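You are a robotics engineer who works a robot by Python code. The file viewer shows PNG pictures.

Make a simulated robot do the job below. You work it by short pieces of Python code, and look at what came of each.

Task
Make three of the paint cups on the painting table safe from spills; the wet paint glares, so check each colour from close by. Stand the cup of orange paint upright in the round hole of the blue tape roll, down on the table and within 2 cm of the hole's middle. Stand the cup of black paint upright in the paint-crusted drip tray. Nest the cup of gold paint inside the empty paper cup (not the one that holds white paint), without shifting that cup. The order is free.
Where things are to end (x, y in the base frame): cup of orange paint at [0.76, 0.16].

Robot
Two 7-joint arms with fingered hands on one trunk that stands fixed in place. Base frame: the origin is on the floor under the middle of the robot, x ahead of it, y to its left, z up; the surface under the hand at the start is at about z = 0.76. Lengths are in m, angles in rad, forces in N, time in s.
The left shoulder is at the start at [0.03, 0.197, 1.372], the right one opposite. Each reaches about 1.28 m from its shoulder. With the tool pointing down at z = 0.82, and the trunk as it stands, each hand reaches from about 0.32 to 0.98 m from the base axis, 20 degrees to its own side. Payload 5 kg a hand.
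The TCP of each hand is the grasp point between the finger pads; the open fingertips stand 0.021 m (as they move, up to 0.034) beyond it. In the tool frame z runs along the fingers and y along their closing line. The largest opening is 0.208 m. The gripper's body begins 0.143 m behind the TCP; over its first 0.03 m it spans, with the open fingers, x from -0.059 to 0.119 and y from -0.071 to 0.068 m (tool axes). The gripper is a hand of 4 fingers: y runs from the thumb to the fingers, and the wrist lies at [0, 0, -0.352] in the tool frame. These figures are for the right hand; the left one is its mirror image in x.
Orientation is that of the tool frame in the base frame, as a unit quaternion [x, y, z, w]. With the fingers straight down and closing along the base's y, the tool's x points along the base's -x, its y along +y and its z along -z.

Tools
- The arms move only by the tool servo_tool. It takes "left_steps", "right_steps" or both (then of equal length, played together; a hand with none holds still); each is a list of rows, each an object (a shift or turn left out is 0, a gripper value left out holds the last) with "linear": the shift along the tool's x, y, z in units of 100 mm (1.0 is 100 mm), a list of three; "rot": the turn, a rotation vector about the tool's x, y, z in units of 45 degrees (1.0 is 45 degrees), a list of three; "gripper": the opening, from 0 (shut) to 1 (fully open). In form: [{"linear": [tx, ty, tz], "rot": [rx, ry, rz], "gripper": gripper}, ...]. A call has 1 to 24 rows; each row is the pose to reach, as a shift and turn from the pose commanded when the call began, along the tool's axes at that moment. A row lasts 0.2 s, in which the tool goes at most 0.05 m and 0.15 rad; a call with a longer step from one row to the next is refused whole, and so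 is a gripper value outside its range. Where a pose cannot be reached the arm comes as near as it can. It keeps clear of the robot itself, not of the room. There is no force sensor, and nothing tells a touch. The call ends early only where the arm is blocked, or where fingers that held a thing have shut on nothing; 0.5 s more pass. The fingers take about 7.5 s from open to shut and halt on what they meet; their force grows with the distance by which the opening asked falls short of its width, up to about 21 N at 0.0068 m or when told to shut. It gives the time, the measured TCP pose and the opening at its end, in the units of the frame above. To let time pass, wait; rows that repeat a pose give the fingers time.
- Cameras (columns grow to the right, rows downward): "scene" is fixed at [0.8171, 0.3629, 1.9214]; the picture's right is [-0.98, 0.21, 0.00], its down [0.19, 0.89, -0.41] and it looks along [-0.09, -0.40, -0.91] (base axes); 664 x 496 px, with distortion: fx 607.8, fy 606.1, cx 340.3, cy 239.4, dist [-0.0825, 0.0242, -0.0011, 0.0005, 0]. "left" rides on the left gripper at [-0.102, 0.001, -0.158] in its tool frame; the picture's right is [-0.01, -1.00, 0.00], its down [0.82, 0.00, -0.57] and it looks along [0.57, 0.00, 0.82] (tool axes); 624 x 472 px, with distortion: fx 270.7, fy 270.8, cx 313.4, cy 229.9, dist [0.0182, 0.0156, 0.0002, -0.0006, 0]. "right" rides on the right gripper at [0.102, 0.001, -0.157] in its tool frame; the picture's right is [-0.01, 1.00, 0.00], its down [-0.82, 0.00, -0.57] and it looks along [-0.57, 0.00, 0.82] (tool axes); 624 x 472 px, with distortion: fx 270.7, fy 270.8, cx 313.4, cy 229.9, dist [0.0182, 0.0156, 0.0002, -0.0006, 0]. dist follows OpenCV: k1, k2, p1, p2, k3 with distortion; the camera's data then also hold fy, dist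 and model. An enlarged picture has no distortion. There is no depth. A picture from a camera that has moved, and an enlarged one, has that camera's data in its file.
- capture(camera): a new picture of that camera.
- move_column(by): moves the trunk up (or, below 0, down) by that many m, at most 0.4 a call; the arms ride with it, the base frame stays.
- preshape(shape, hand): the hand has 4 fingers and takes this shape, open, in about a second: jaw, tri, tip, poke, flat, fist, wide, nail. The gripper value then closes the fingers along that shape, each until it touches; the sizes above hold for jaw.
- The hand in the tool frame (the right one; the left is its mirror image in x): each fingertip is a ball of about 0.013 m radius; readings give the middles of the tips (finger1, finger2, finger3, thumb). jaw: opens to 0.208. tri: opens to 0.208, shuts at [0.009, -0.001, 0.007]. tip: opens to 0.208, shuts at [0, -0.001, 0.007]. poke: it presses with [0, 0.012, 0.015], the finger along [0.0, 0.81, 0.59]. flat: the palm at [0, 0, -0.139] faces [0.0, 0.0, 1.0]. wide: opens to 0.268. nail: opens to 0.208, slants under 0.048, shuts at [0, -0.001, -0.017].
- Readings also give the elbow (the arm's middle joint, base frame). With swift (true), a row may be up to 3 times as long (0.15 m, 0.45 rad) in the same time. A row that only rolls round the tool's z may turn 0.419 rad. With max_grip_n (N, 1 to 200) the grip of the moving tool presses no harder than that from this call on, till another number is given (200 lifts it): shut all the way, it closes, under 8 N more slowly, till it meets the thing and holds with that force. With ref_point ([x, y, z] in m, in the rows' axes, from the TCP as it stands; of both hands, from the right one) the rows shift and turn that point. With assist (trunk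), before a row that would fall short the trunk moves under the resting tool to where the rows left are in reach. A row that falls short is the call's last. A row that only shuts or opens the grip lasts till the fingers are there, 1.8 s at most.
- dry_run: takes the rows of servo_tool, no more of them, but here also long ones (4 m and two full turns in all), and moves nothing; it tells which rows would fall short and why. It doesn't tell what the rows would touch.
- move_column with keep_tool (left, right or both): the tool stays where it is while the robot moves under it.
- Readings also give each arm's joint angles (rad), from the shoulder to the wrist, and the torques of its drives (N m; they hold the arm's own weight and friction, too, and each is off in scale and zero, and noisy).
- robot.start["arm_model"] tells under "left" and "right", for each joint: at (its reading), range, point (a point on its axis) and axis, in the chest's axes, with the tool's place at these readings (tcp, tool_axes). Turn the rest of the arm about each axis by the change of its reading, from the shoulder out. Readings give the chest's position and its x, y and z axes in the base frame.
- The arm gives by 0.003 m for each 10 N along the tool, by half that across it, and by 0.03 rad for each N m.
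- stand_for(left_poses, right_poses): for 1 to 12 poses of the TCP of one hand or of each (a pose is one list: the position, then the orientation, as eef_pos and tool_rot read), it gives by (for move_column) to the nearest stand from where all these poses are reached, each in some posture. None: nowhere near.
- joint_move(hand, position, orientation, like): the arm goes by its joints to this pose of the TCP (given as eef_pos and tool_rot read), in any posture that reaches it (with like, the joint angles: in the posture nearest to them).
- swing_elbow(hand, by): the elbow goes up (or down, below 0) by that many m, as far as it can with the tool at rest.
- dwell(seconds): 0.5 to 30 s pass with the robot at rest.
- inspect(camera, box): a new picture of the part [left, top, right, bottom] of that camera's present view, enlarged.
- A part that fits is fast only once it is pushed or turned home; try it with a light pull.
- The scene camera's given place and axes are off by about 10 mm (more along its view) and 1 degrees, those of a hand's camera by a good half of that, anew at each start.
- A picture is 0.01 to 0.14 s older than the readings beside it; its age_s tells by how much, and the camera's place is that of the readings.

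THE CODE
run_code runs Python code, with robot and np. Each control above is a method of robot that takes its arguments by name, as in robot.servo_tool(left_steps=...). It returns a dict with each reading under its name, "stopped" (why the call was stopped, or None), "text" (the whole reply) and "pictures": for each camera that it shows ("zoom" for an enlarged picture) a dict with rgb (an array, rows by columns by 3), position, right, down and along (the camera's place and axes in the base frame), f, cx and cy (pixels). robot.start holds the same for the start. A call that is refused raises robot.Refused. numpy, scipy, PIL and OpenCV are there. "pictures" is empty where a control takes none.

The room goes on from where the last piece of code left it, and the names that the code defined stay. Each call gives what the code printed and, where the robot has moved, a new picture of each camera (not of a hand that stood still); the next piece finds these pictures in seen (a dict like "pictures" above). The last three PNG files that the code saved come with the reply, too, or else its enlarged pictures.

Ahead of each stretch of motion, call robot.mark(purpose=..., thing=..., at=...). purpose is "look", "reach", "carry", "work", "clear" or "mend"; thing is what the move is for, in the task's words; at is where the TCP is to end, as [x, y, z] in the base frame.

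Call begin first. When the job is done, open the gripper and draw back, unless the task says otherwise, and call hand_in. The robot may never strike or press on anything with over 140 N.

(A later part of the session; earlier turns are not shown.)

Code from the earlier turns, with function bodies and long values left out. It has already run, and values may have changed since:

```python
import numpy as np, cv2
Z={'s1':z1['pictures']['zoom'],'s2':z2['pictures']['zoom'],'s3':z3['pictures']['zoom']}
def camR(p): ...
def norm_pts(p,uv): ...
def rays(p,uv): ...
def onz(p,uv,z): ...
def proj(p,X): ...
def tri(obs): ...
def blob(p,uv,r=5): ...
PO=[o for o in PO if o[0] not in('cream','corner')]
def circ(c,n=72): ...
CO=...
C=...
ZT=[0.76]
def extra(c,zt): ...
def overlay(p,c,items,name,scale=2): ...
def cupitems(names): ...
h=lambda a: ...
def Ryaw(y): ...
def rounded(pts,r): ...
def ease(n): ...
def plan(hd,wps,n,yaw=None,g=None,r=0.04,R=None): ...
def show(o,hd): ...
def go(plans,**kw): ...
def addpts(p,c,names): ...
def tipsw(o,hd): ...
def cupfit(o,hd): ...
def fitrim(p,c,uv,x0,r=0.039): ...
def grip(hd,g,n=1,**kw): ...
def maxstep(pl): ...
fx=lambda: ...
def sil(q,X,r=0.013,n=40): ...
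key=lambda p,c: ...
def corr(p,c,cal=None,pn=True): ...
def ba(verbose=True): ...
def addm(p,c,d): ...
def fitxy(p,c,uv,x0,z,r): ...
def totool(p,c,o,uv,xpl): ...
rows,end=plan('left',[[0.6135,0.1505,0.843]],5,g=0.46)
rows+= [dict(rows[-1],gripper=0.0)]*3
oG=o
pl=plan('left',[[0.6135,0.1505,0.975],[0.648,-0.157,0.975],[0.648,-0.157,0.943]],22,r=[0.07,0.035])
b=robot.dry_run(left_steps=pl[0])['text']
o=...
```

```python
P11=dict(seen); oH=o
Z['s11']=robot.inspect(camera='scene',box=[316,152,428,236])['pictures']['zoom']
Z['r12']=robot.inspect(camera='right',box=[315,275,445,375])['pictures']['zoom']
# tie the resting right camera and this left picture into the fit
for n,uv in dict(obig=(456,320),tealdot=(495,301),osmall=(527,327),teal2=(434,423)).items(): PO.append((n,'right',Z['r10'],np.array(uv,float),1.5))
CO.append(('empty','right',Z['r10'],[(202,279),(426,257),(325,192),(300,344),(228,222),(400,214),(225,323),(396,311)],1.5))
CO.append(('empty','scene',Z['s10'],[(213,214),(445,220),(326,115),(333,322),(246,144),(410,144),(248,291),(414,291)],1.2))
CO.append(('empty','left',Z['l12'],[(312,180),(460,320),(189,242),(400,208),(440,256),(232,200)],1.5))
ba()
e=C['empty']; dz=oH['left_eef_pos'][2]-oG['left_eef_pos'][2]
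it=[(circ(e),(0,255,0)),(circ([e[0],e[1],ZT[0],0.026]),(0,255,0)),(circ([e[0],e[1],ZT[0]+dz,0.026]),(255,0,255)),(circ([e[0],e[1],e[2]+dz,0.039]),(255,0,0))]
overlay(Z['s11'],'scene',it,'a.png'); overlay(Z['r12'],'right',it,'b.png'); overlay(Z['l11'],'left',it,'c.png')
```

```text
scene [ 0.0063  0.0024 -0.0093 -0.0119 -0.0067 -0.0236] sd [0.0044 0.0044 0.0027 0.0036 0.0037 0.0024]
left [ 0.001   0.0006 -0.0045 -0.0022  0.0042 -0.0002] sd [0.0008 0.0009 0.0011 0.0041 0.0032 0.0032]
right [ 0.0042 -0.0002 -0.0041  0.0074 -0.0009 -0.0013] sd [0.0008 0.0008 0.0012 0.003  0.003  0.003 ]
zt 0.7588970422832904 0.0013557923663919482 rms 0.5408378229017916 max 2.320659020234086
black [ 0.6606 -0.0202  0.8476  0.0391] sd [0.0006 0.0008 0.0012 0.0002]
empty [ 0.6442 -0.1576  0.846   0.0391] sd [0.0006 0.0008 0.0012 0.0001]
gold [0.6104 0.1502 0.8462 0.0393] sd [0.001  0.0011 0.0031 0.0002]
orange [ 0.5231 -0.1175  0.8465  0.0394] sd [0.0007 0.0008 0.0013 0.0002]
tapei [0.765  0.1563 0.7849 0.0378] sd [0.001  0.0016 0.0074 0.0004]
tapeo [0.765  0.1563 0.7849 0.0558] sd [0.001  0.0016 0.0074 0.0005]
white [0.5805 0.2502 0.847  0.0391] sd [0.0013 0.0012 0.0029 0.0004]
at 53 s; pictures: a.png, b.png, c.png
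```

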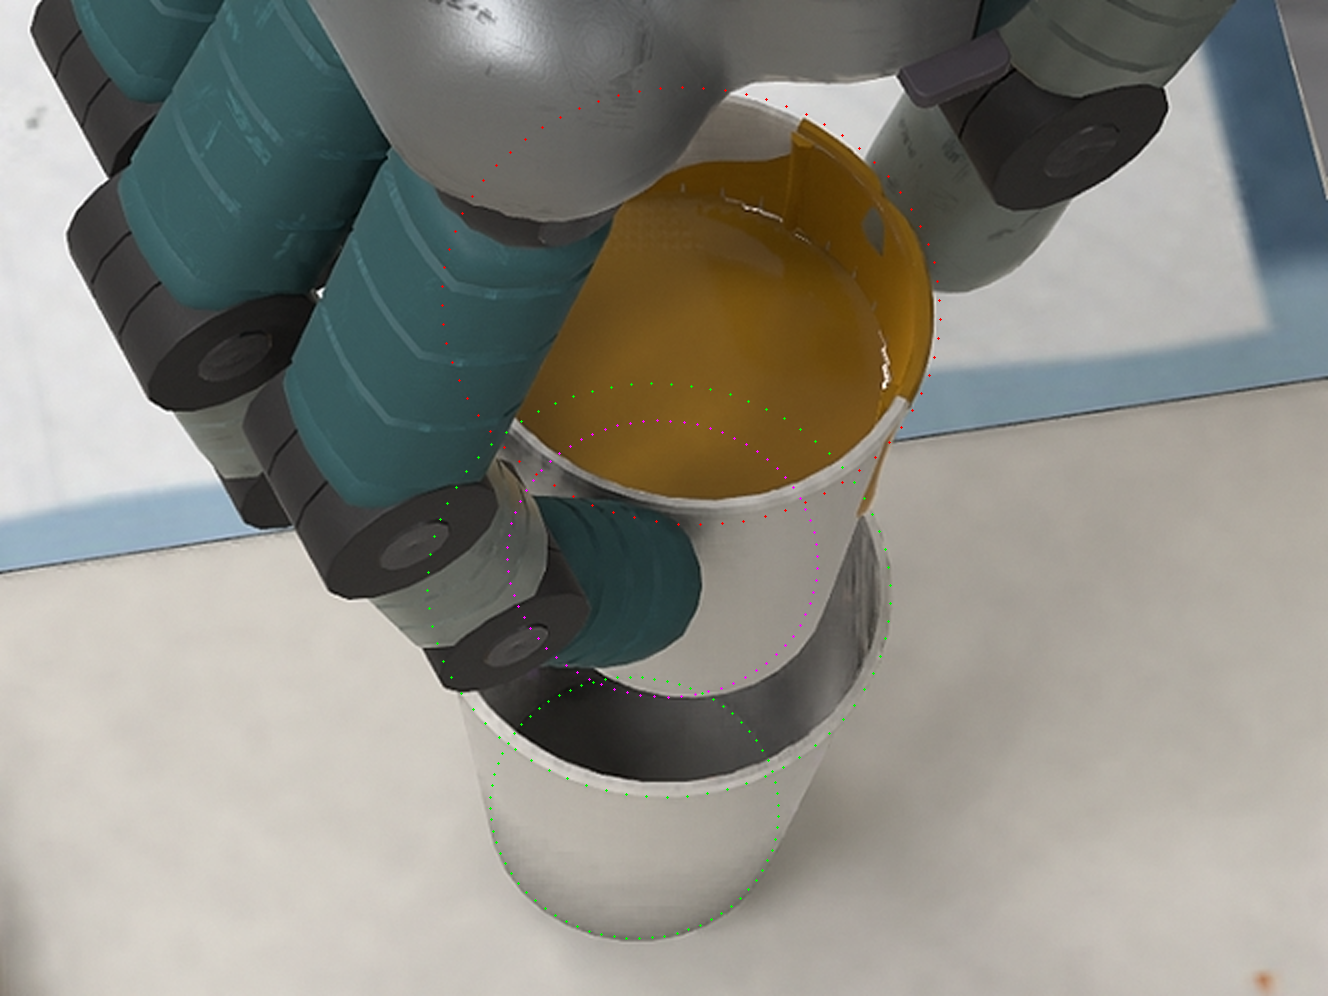

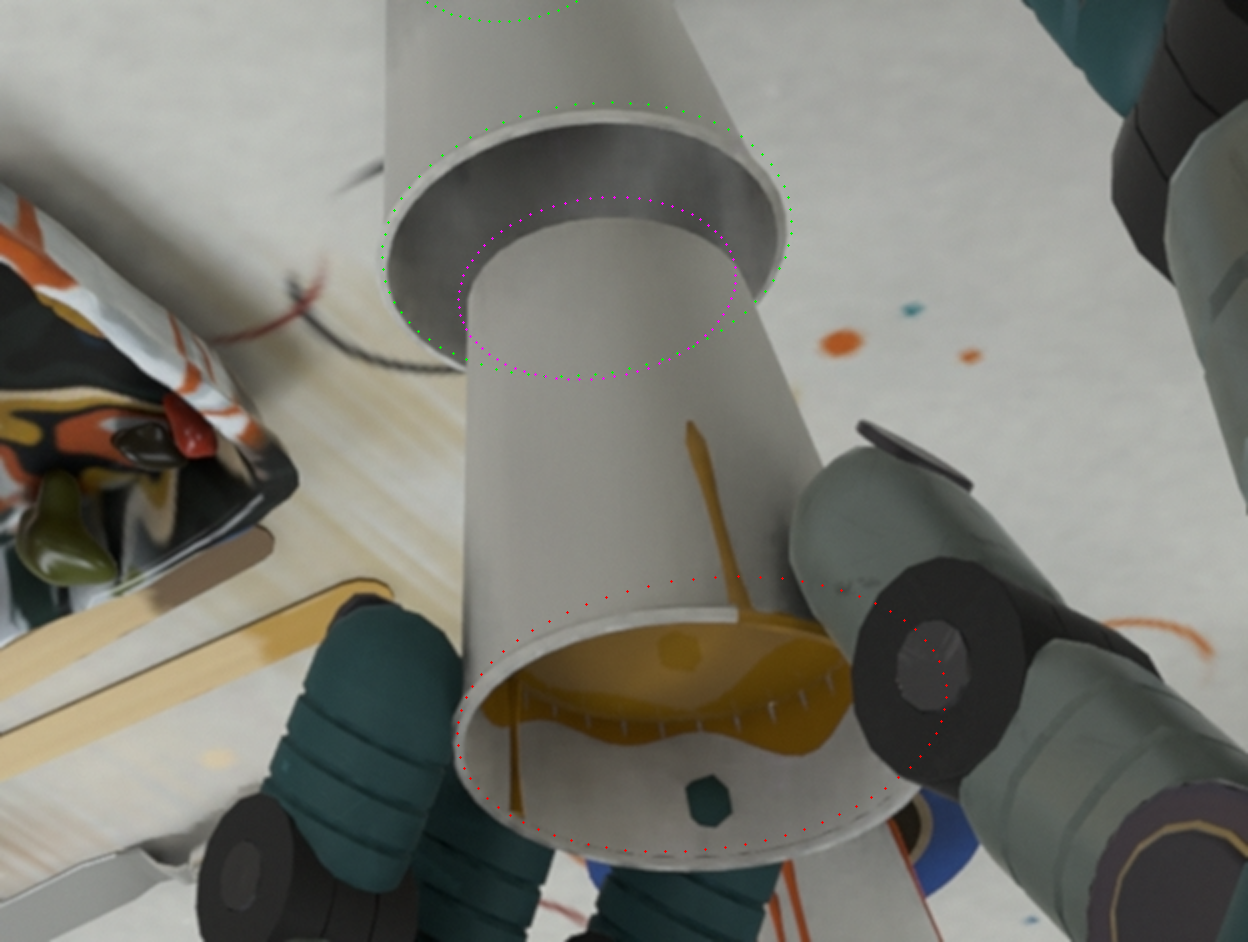

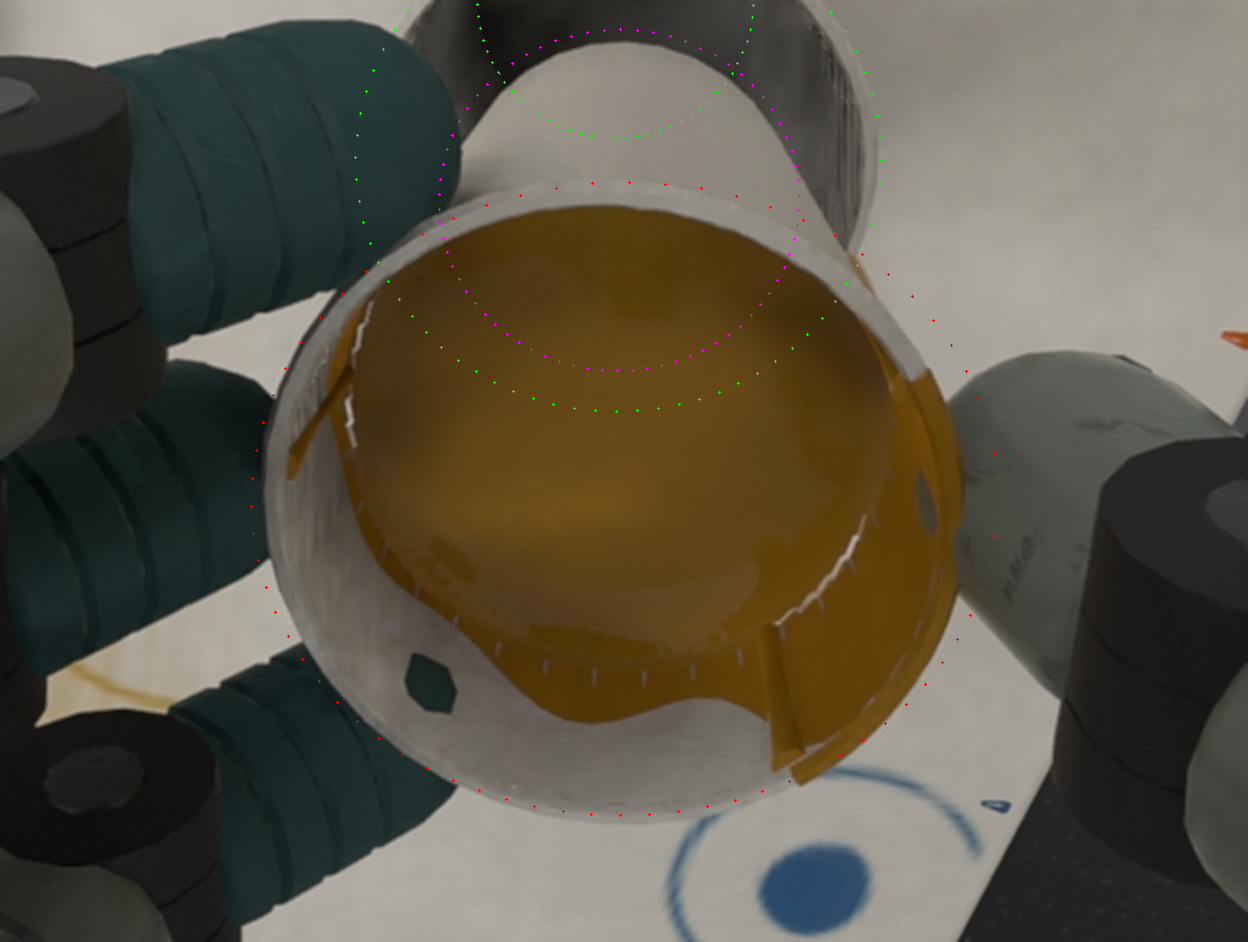

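```python
robot.mark(purpose='carry',thing='cup of gold paint',at=[0.6478,-0.157,0.868])
o=go({'left':plan('left',[[0.6478,-0.157,0.8682]],12)}); cupfit(o,'left')
Z['s12']=robot.inspect(camera='scene',box=[316,165,428,249])['pictures']['zoom']
Z['r13']=robot.inspect(camera='right',box=[315,250,435,340])['pictures']['zoom']
Z['l13']=robot.inspect(camera='left',box=[226,125,406,265])['pictures']['zoom']
it=it[:2]
overlay(Z['s12'],'scene',it,'a.png'); overlay(Z['r13'],'right',it,'b.png'); overlay(Z['l13'],'left',it,'c.png')
```

```text
left t 55.6 stopped None pos [0.6476, -0.158, 0.8708] cmd [ 0.6478 -0.157   0.8682] roterr [-0.0004  0.0028  0.0004] w 0.0554
 tips [[-0.0372, 0.0252, 0.0083], [0.0002, 0.0439, 0.0079], [0.0366, 0.0272, 0.008], [0.0, -0.0509, 0.0054]]
 q [-0.339, 1.204, 0.126, 1.539, -0.737, 0.681, 1.3] tau [-13.69, -60.06, 13.21, -18.22, -0.02, 0.12, -0.24]
cup in tool [ 0.0005 -0.0035  0.0474] [-0.  0. -0.  0.] world [ 0.6441 -0.1584  0.8638]
at 56 s; pictures: scene, left, a.png, b.png, c.png
```

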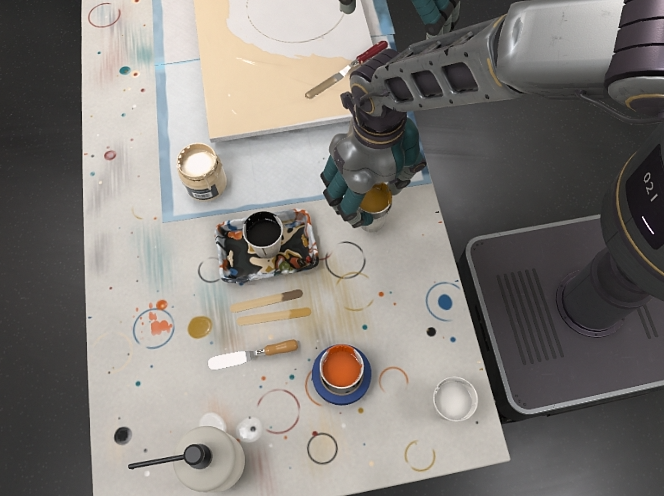

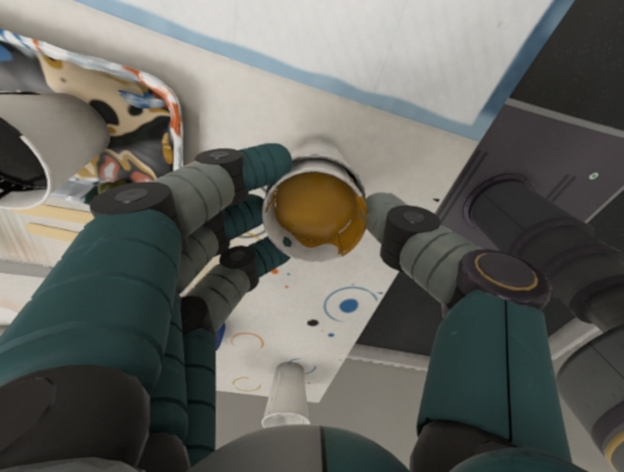

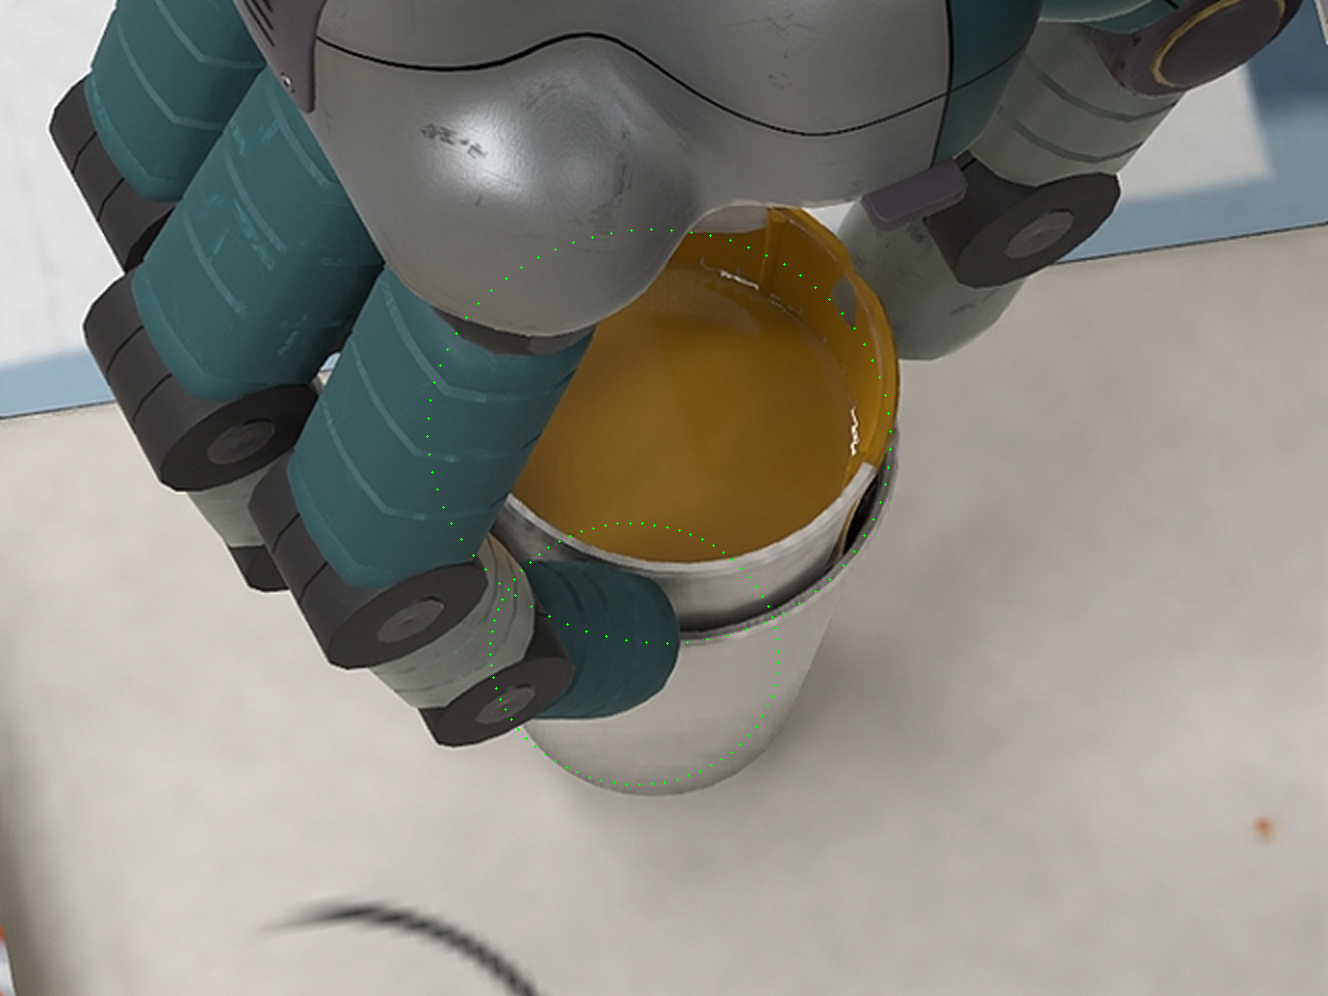

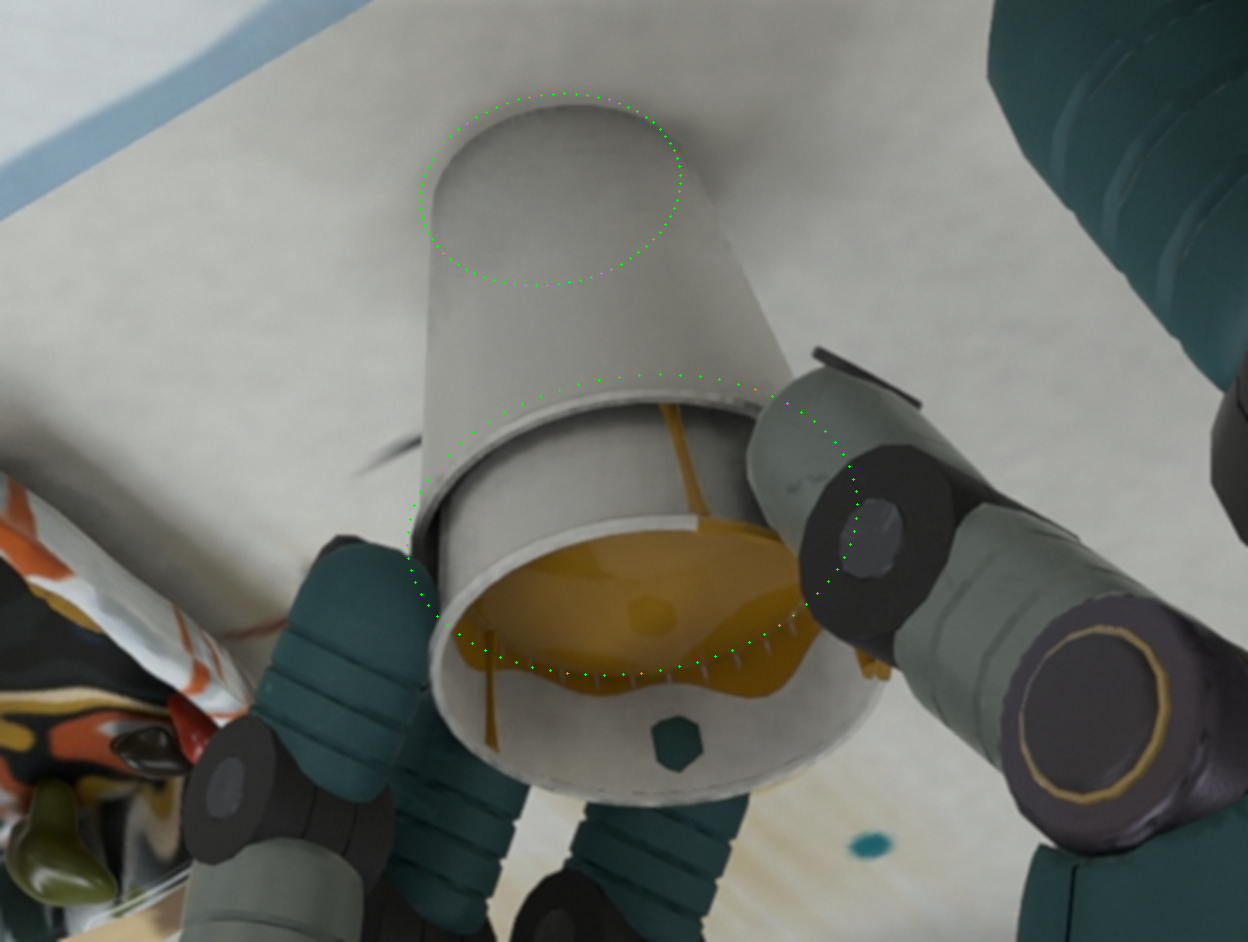

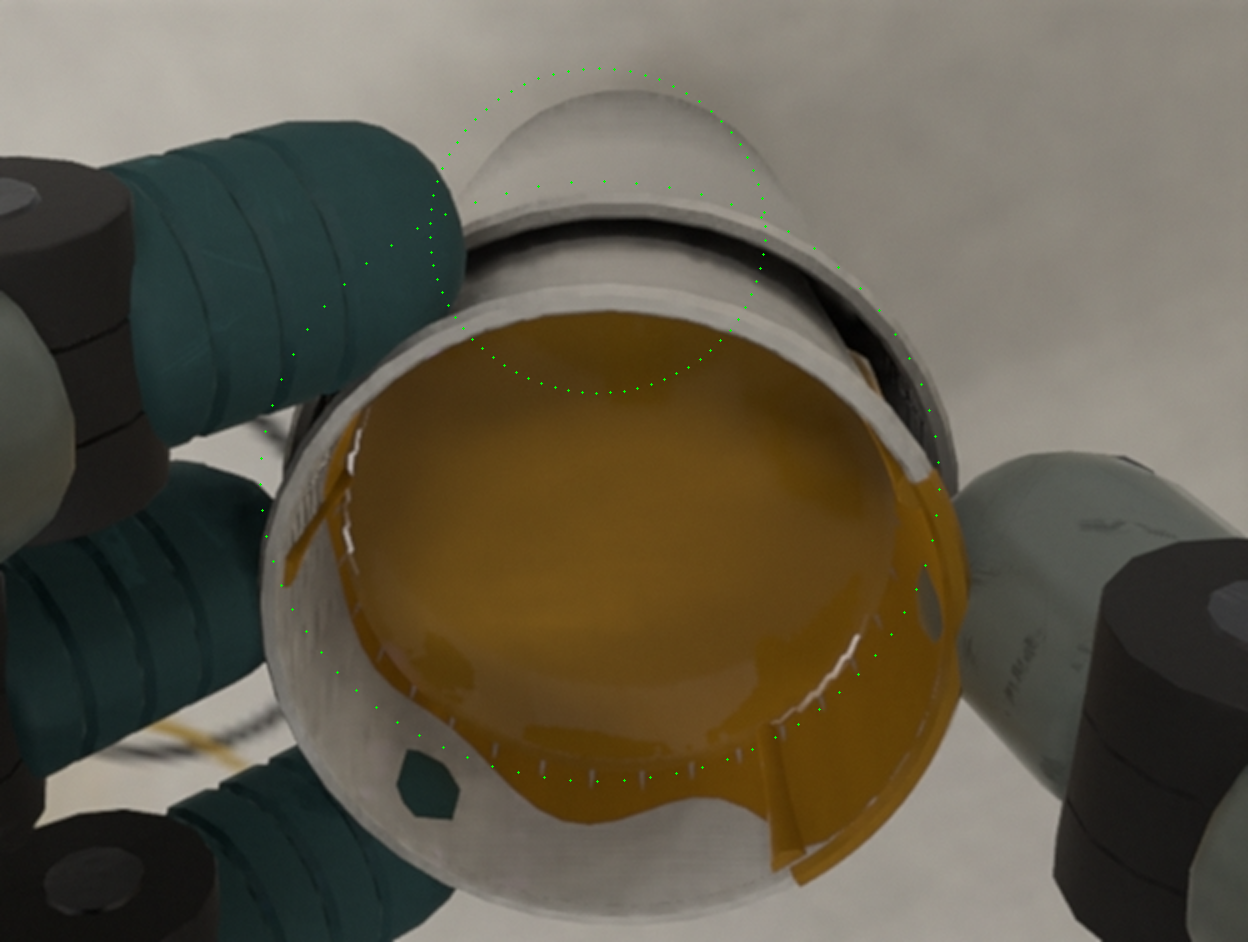

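```python
robot.mark(purpose='carry',thing='cup of gold paint',at=[0.649,-0.1574,0.866])
o=go({'left':plan('left',[[0.649,-0.1574,0.866]],3)},max_grip_n=1.5); cupfit(o,'left')
Z['r14']=robot.inspect(camera='right',box=[315,250,435,340])['pictures']['zoom']
robot.mark(purpose='clear',thing='cup of gold paint',at=[0.649,-0.1574,0.866])
o=grip('left',0.52)
Z['s13']=robot.inspect(camera='scene',box=[316,165,428,249])['pictures']['zoom']
Z['r15']=robot.inspect(camera='right',box=[315,250,435,340])['pictures']['zoom']
overlay(Z['r14'],'right',it,'a.png',1); overlay(Z['r15'],'right',it,'b.png',1); overlay(Z['s13'],'scene',it,'c.png')
```

```text
left t 56.5 stopped None pos [0.649, -0.158, 0.8694] cmd [ 0.649  -0.1574  0.866 ] roterr [-0.0004  0.0028  0.0004] w 0.055
 tips [[-0.0372, 0.0252, 0.0083], [-0.0005, 0.0449, 0.0092], [0.0366, 0.0272, 0.008], [0.0001, -0.0525, 0.0063]]
 q [-0.339, 1.211, 0.126, 1.531, -0.735, 0.682, 1.297] tau [-14.35, -60.17, 12.57, -17.84, -0.21, -0.15, -0.16]
cup in tool [ 0.0005 -0.0041  0.0482] [-0.0005  0.0008 -0.0005  0.0002] world [ 0.6449 -0.1586  0.8624]
left t 58.5 stopped None pos [0.6488, -0.1568, 0.8671] cmd [ 0.649  -0.1574  0.866 ] roterr [-0.0004  0.0028  0.0004] w 0.1093
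 tips [[-0.0369, 0.0668, 0.0078], [0.0002, 0.0677, 0.0091], [0.0367, 0.0675, 0.0084], [-0.0004, -0.0698, 0.0063]]
 q [-0.339, 1.211, 0.124, 1.531, -0.737, 0.681, 1.297] tau [-13.98, -59.35, 12.82, -18.35, -0.13, 0.13, -0.25]
at 59 s; pictures: scene, left, a.png, b.png, c.png
```

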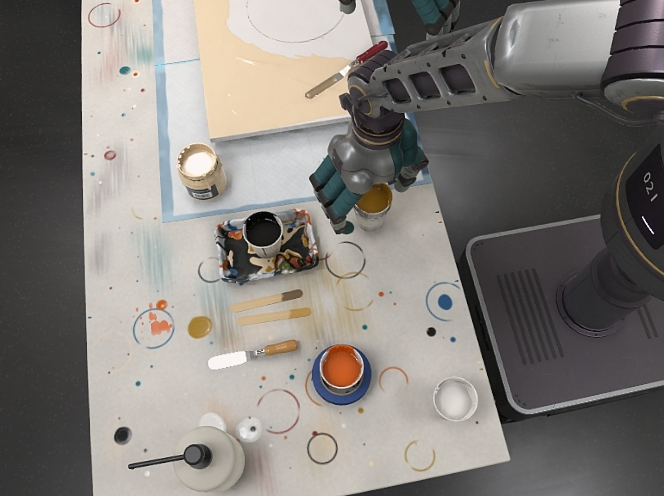

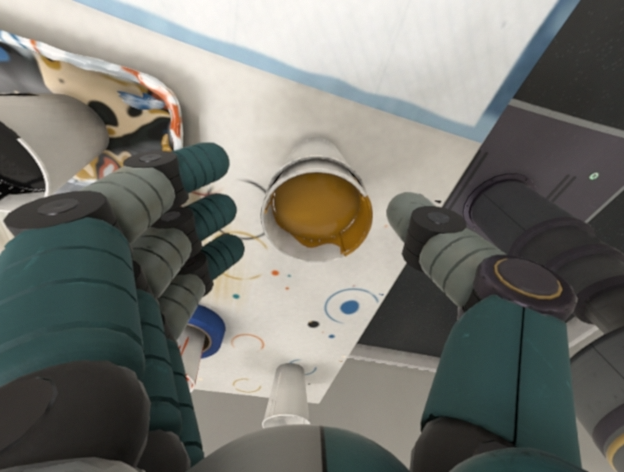

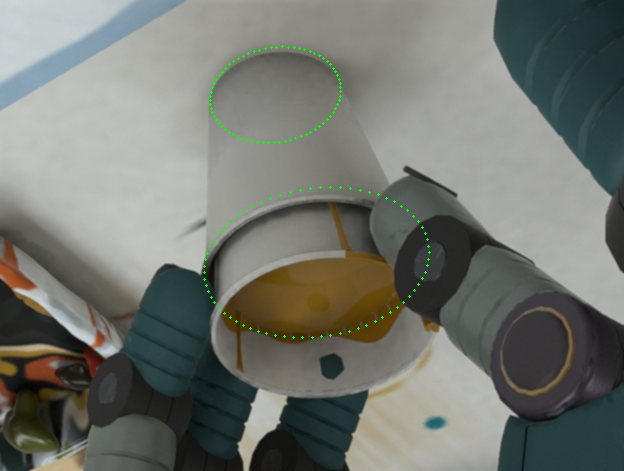

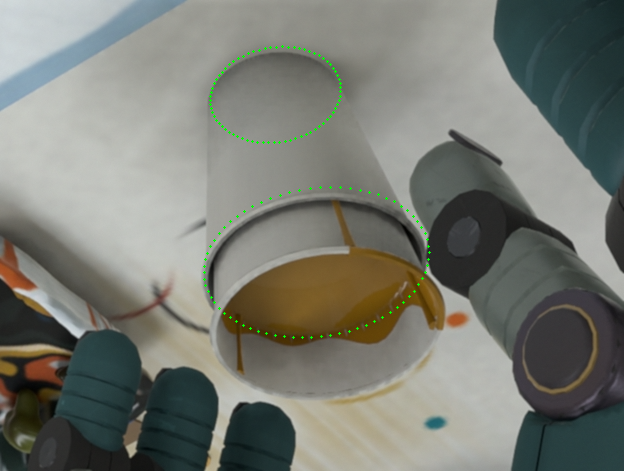

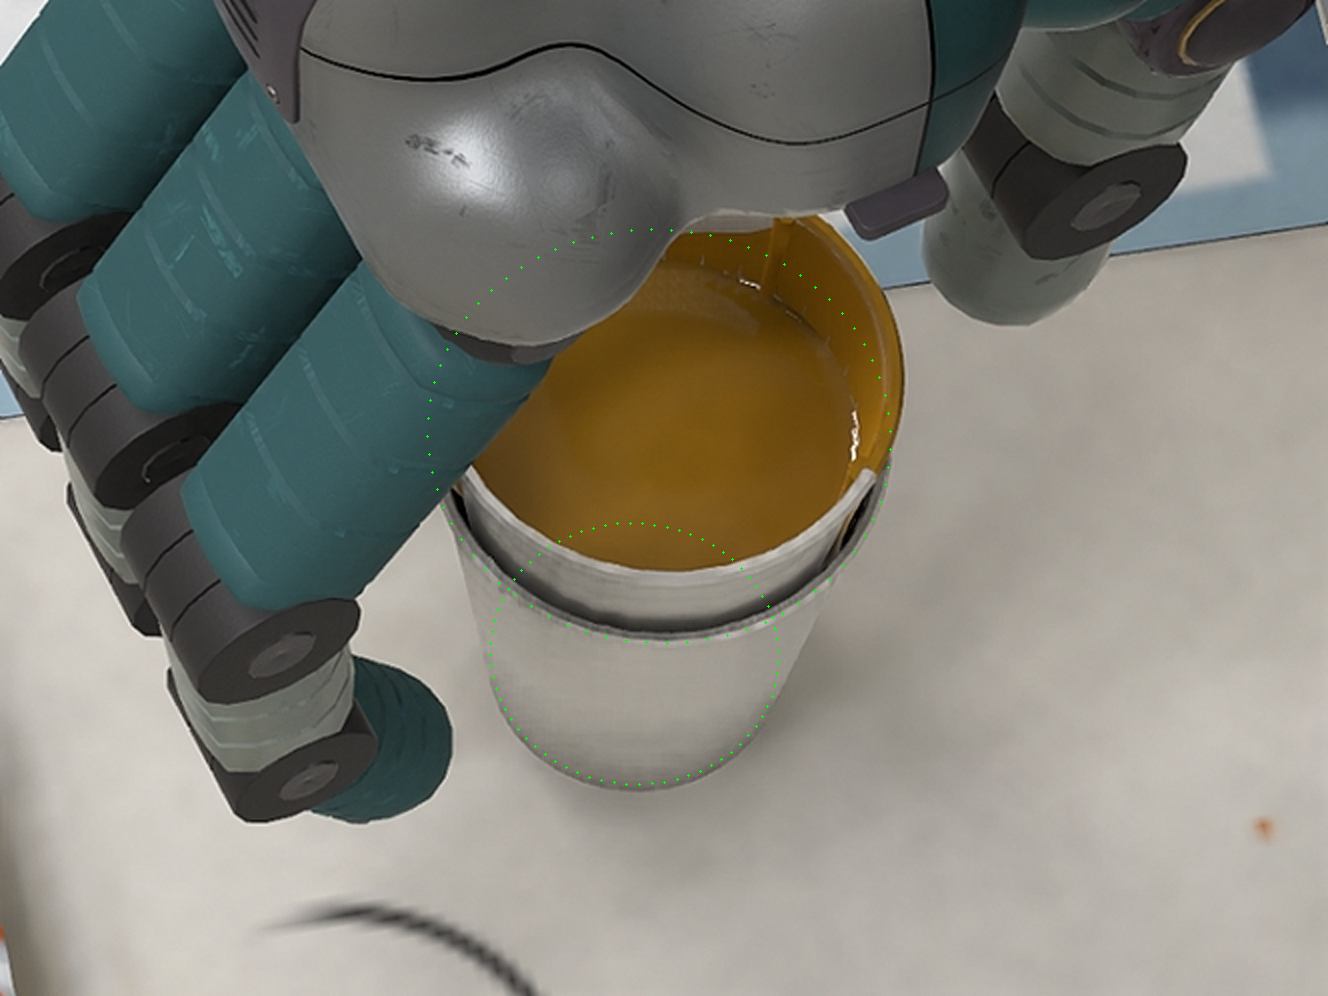

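```python
robot.mark(purpose='clear',thing='cup of gold paint',at=[0.56,-0.03,1.05])
pl=plan('left',[[0.649,-0.1574,1.0],[0.56,-0.03,1.05]],14,r=0.07,g=1.0)
print(maxstep(pl))
o=go({'left':pl})
Z['f1']=robot.inspect(camera='scene',box=[200,160,420,300])['pictures']['zoom']
Z['f2']=robot.inspect(camera='scene',box=[290,320,490,440])['pictures']['zoom']
Z['f3']=robot.inspect(camera='right',box=[240,245,440,400])['pictures']['zoom']
overlay(Z['f1'],'scene',it+[(circ([e[0],e[1],e[2]+0.025,0.039]),(255,0,0))],'a.png'); overlay(Z['f2'],'scene',cupitems(['tapeo','white'])+[(circ([0.765,0.1563,0.8475,0.039]),(255,0,0))],'b.png'); overlay(Z['f3'],'right',[],'c.png')
```

```text
(np.float64(0.030710885462311134), np.float64(0.0))
left t 61.8 stopped None pos [0.5593, -0.0309, 1.0514] cmd [ 0.56 -0.03  1.05] roterr [-0.0004  0.0028  0.0004] w 0.208
 tips [[-0.0365, 0.117, 0.0077], [0.0004, 0.1167, 0.0093], [0.0372, 0.1165, 0.0093], [-0.0004, -0.1195, 0.0056]]
 q [-0.267, 0.71, 0.166, 1.993, -0.686, 0.71, 1.251] tau [-11.82, -46.76, 12.19, -19.1, -0.15, -0.04, -0.18]
at 62 s; pictures: scene, left, a.png, b.png, c.png
```

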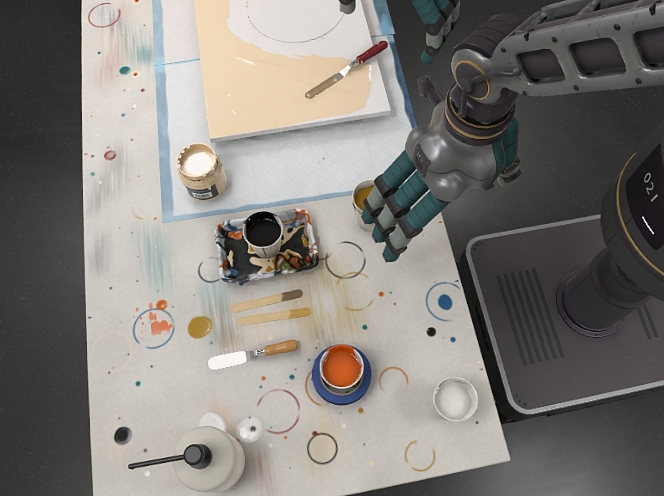

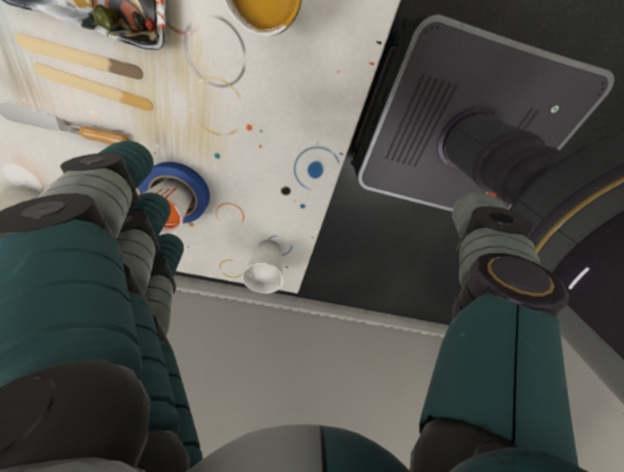

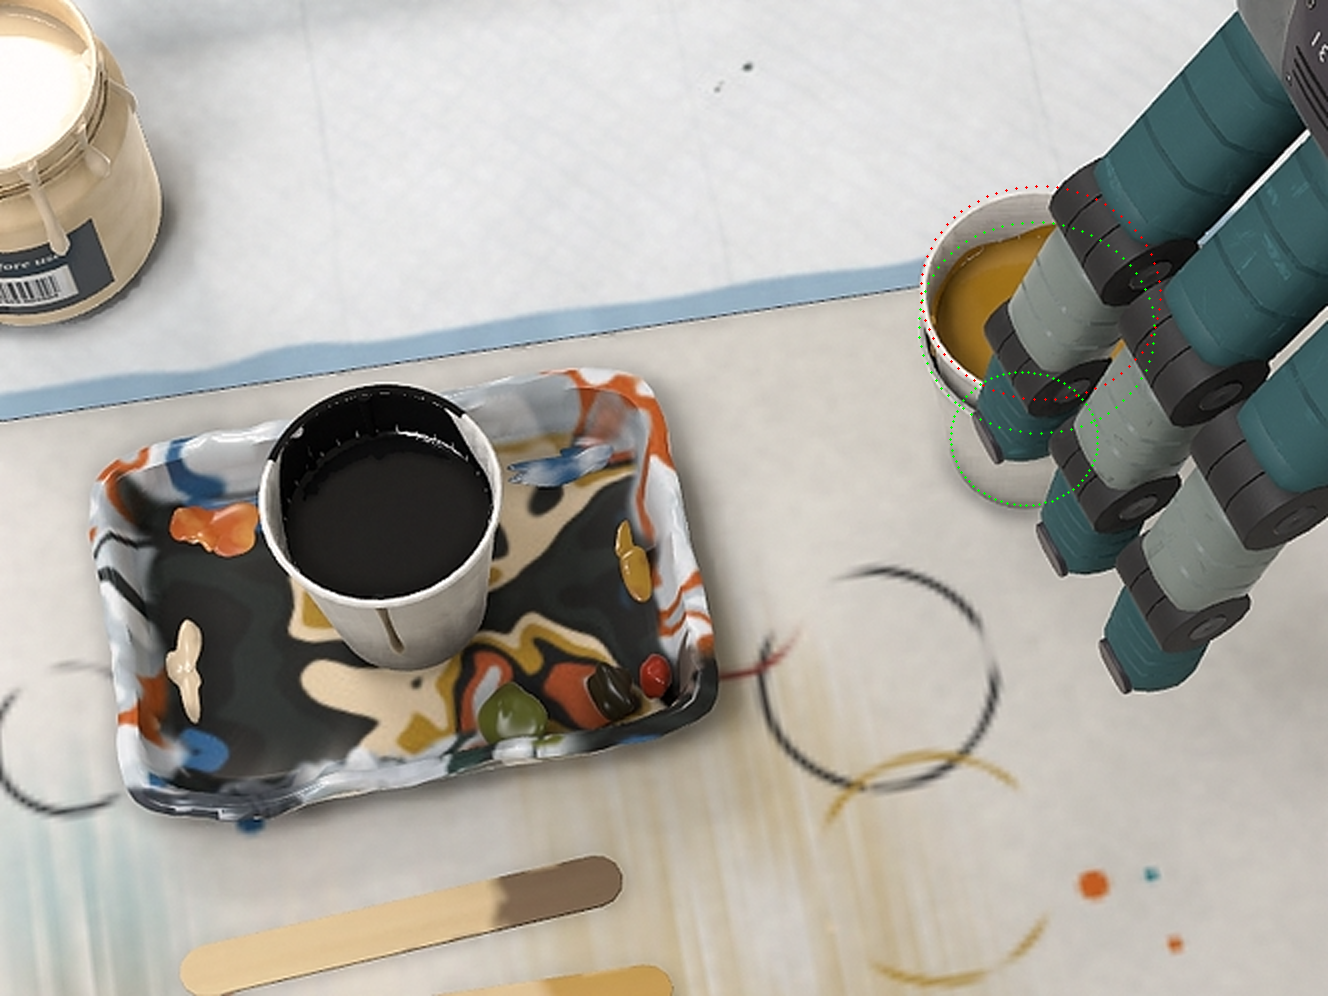

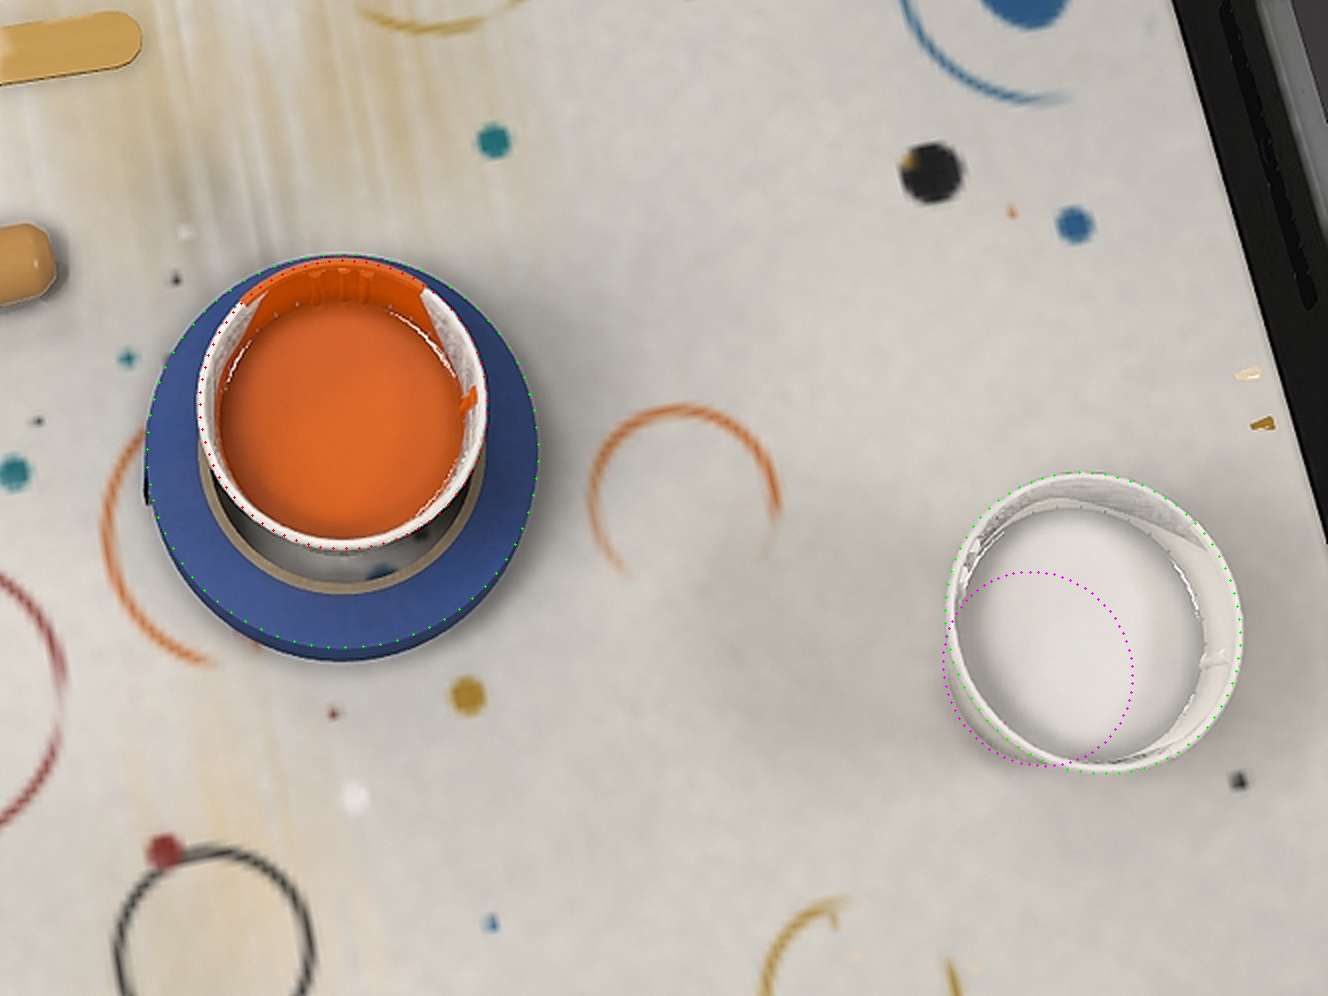

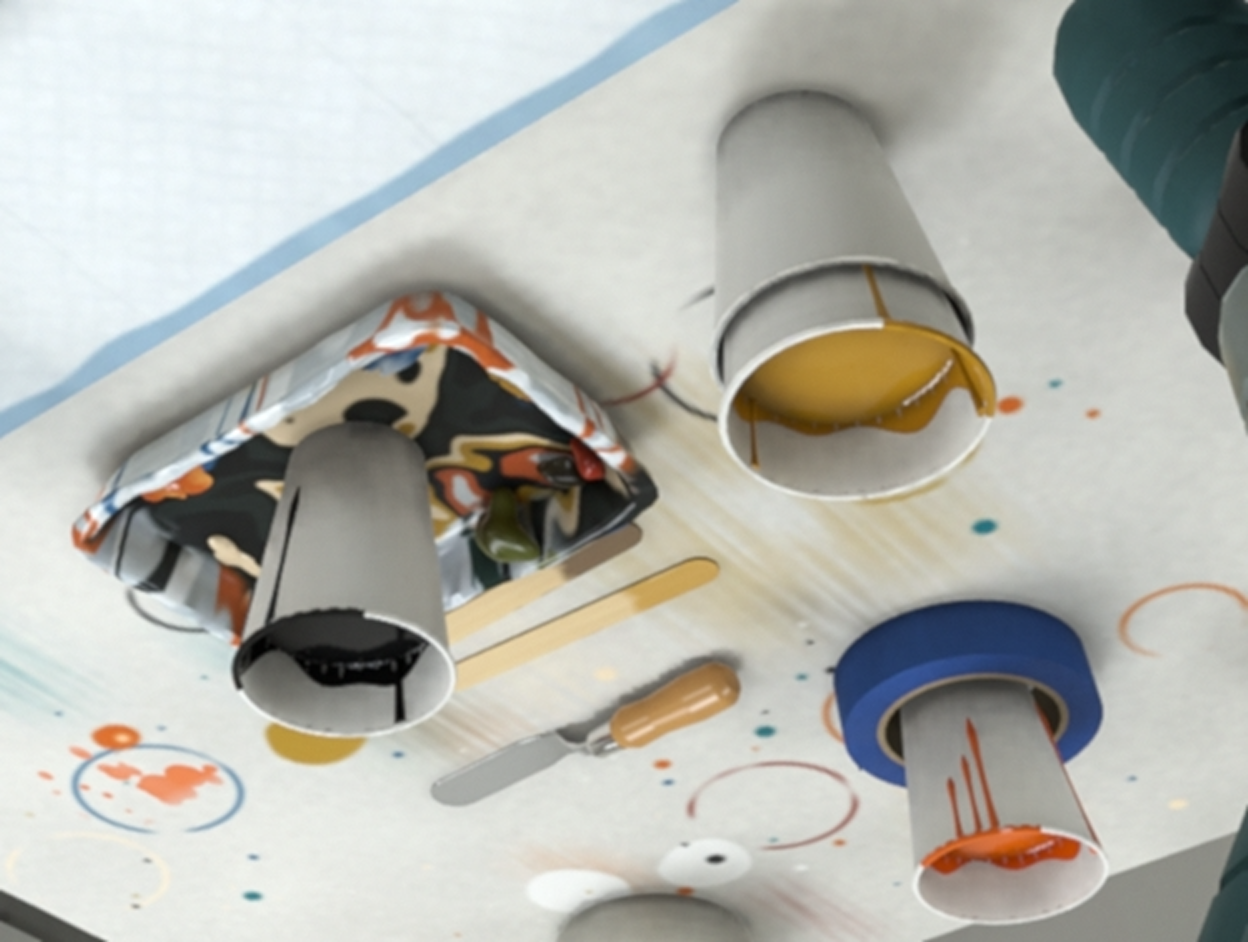

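Request:
hand_in()

```text
Handed in.
```

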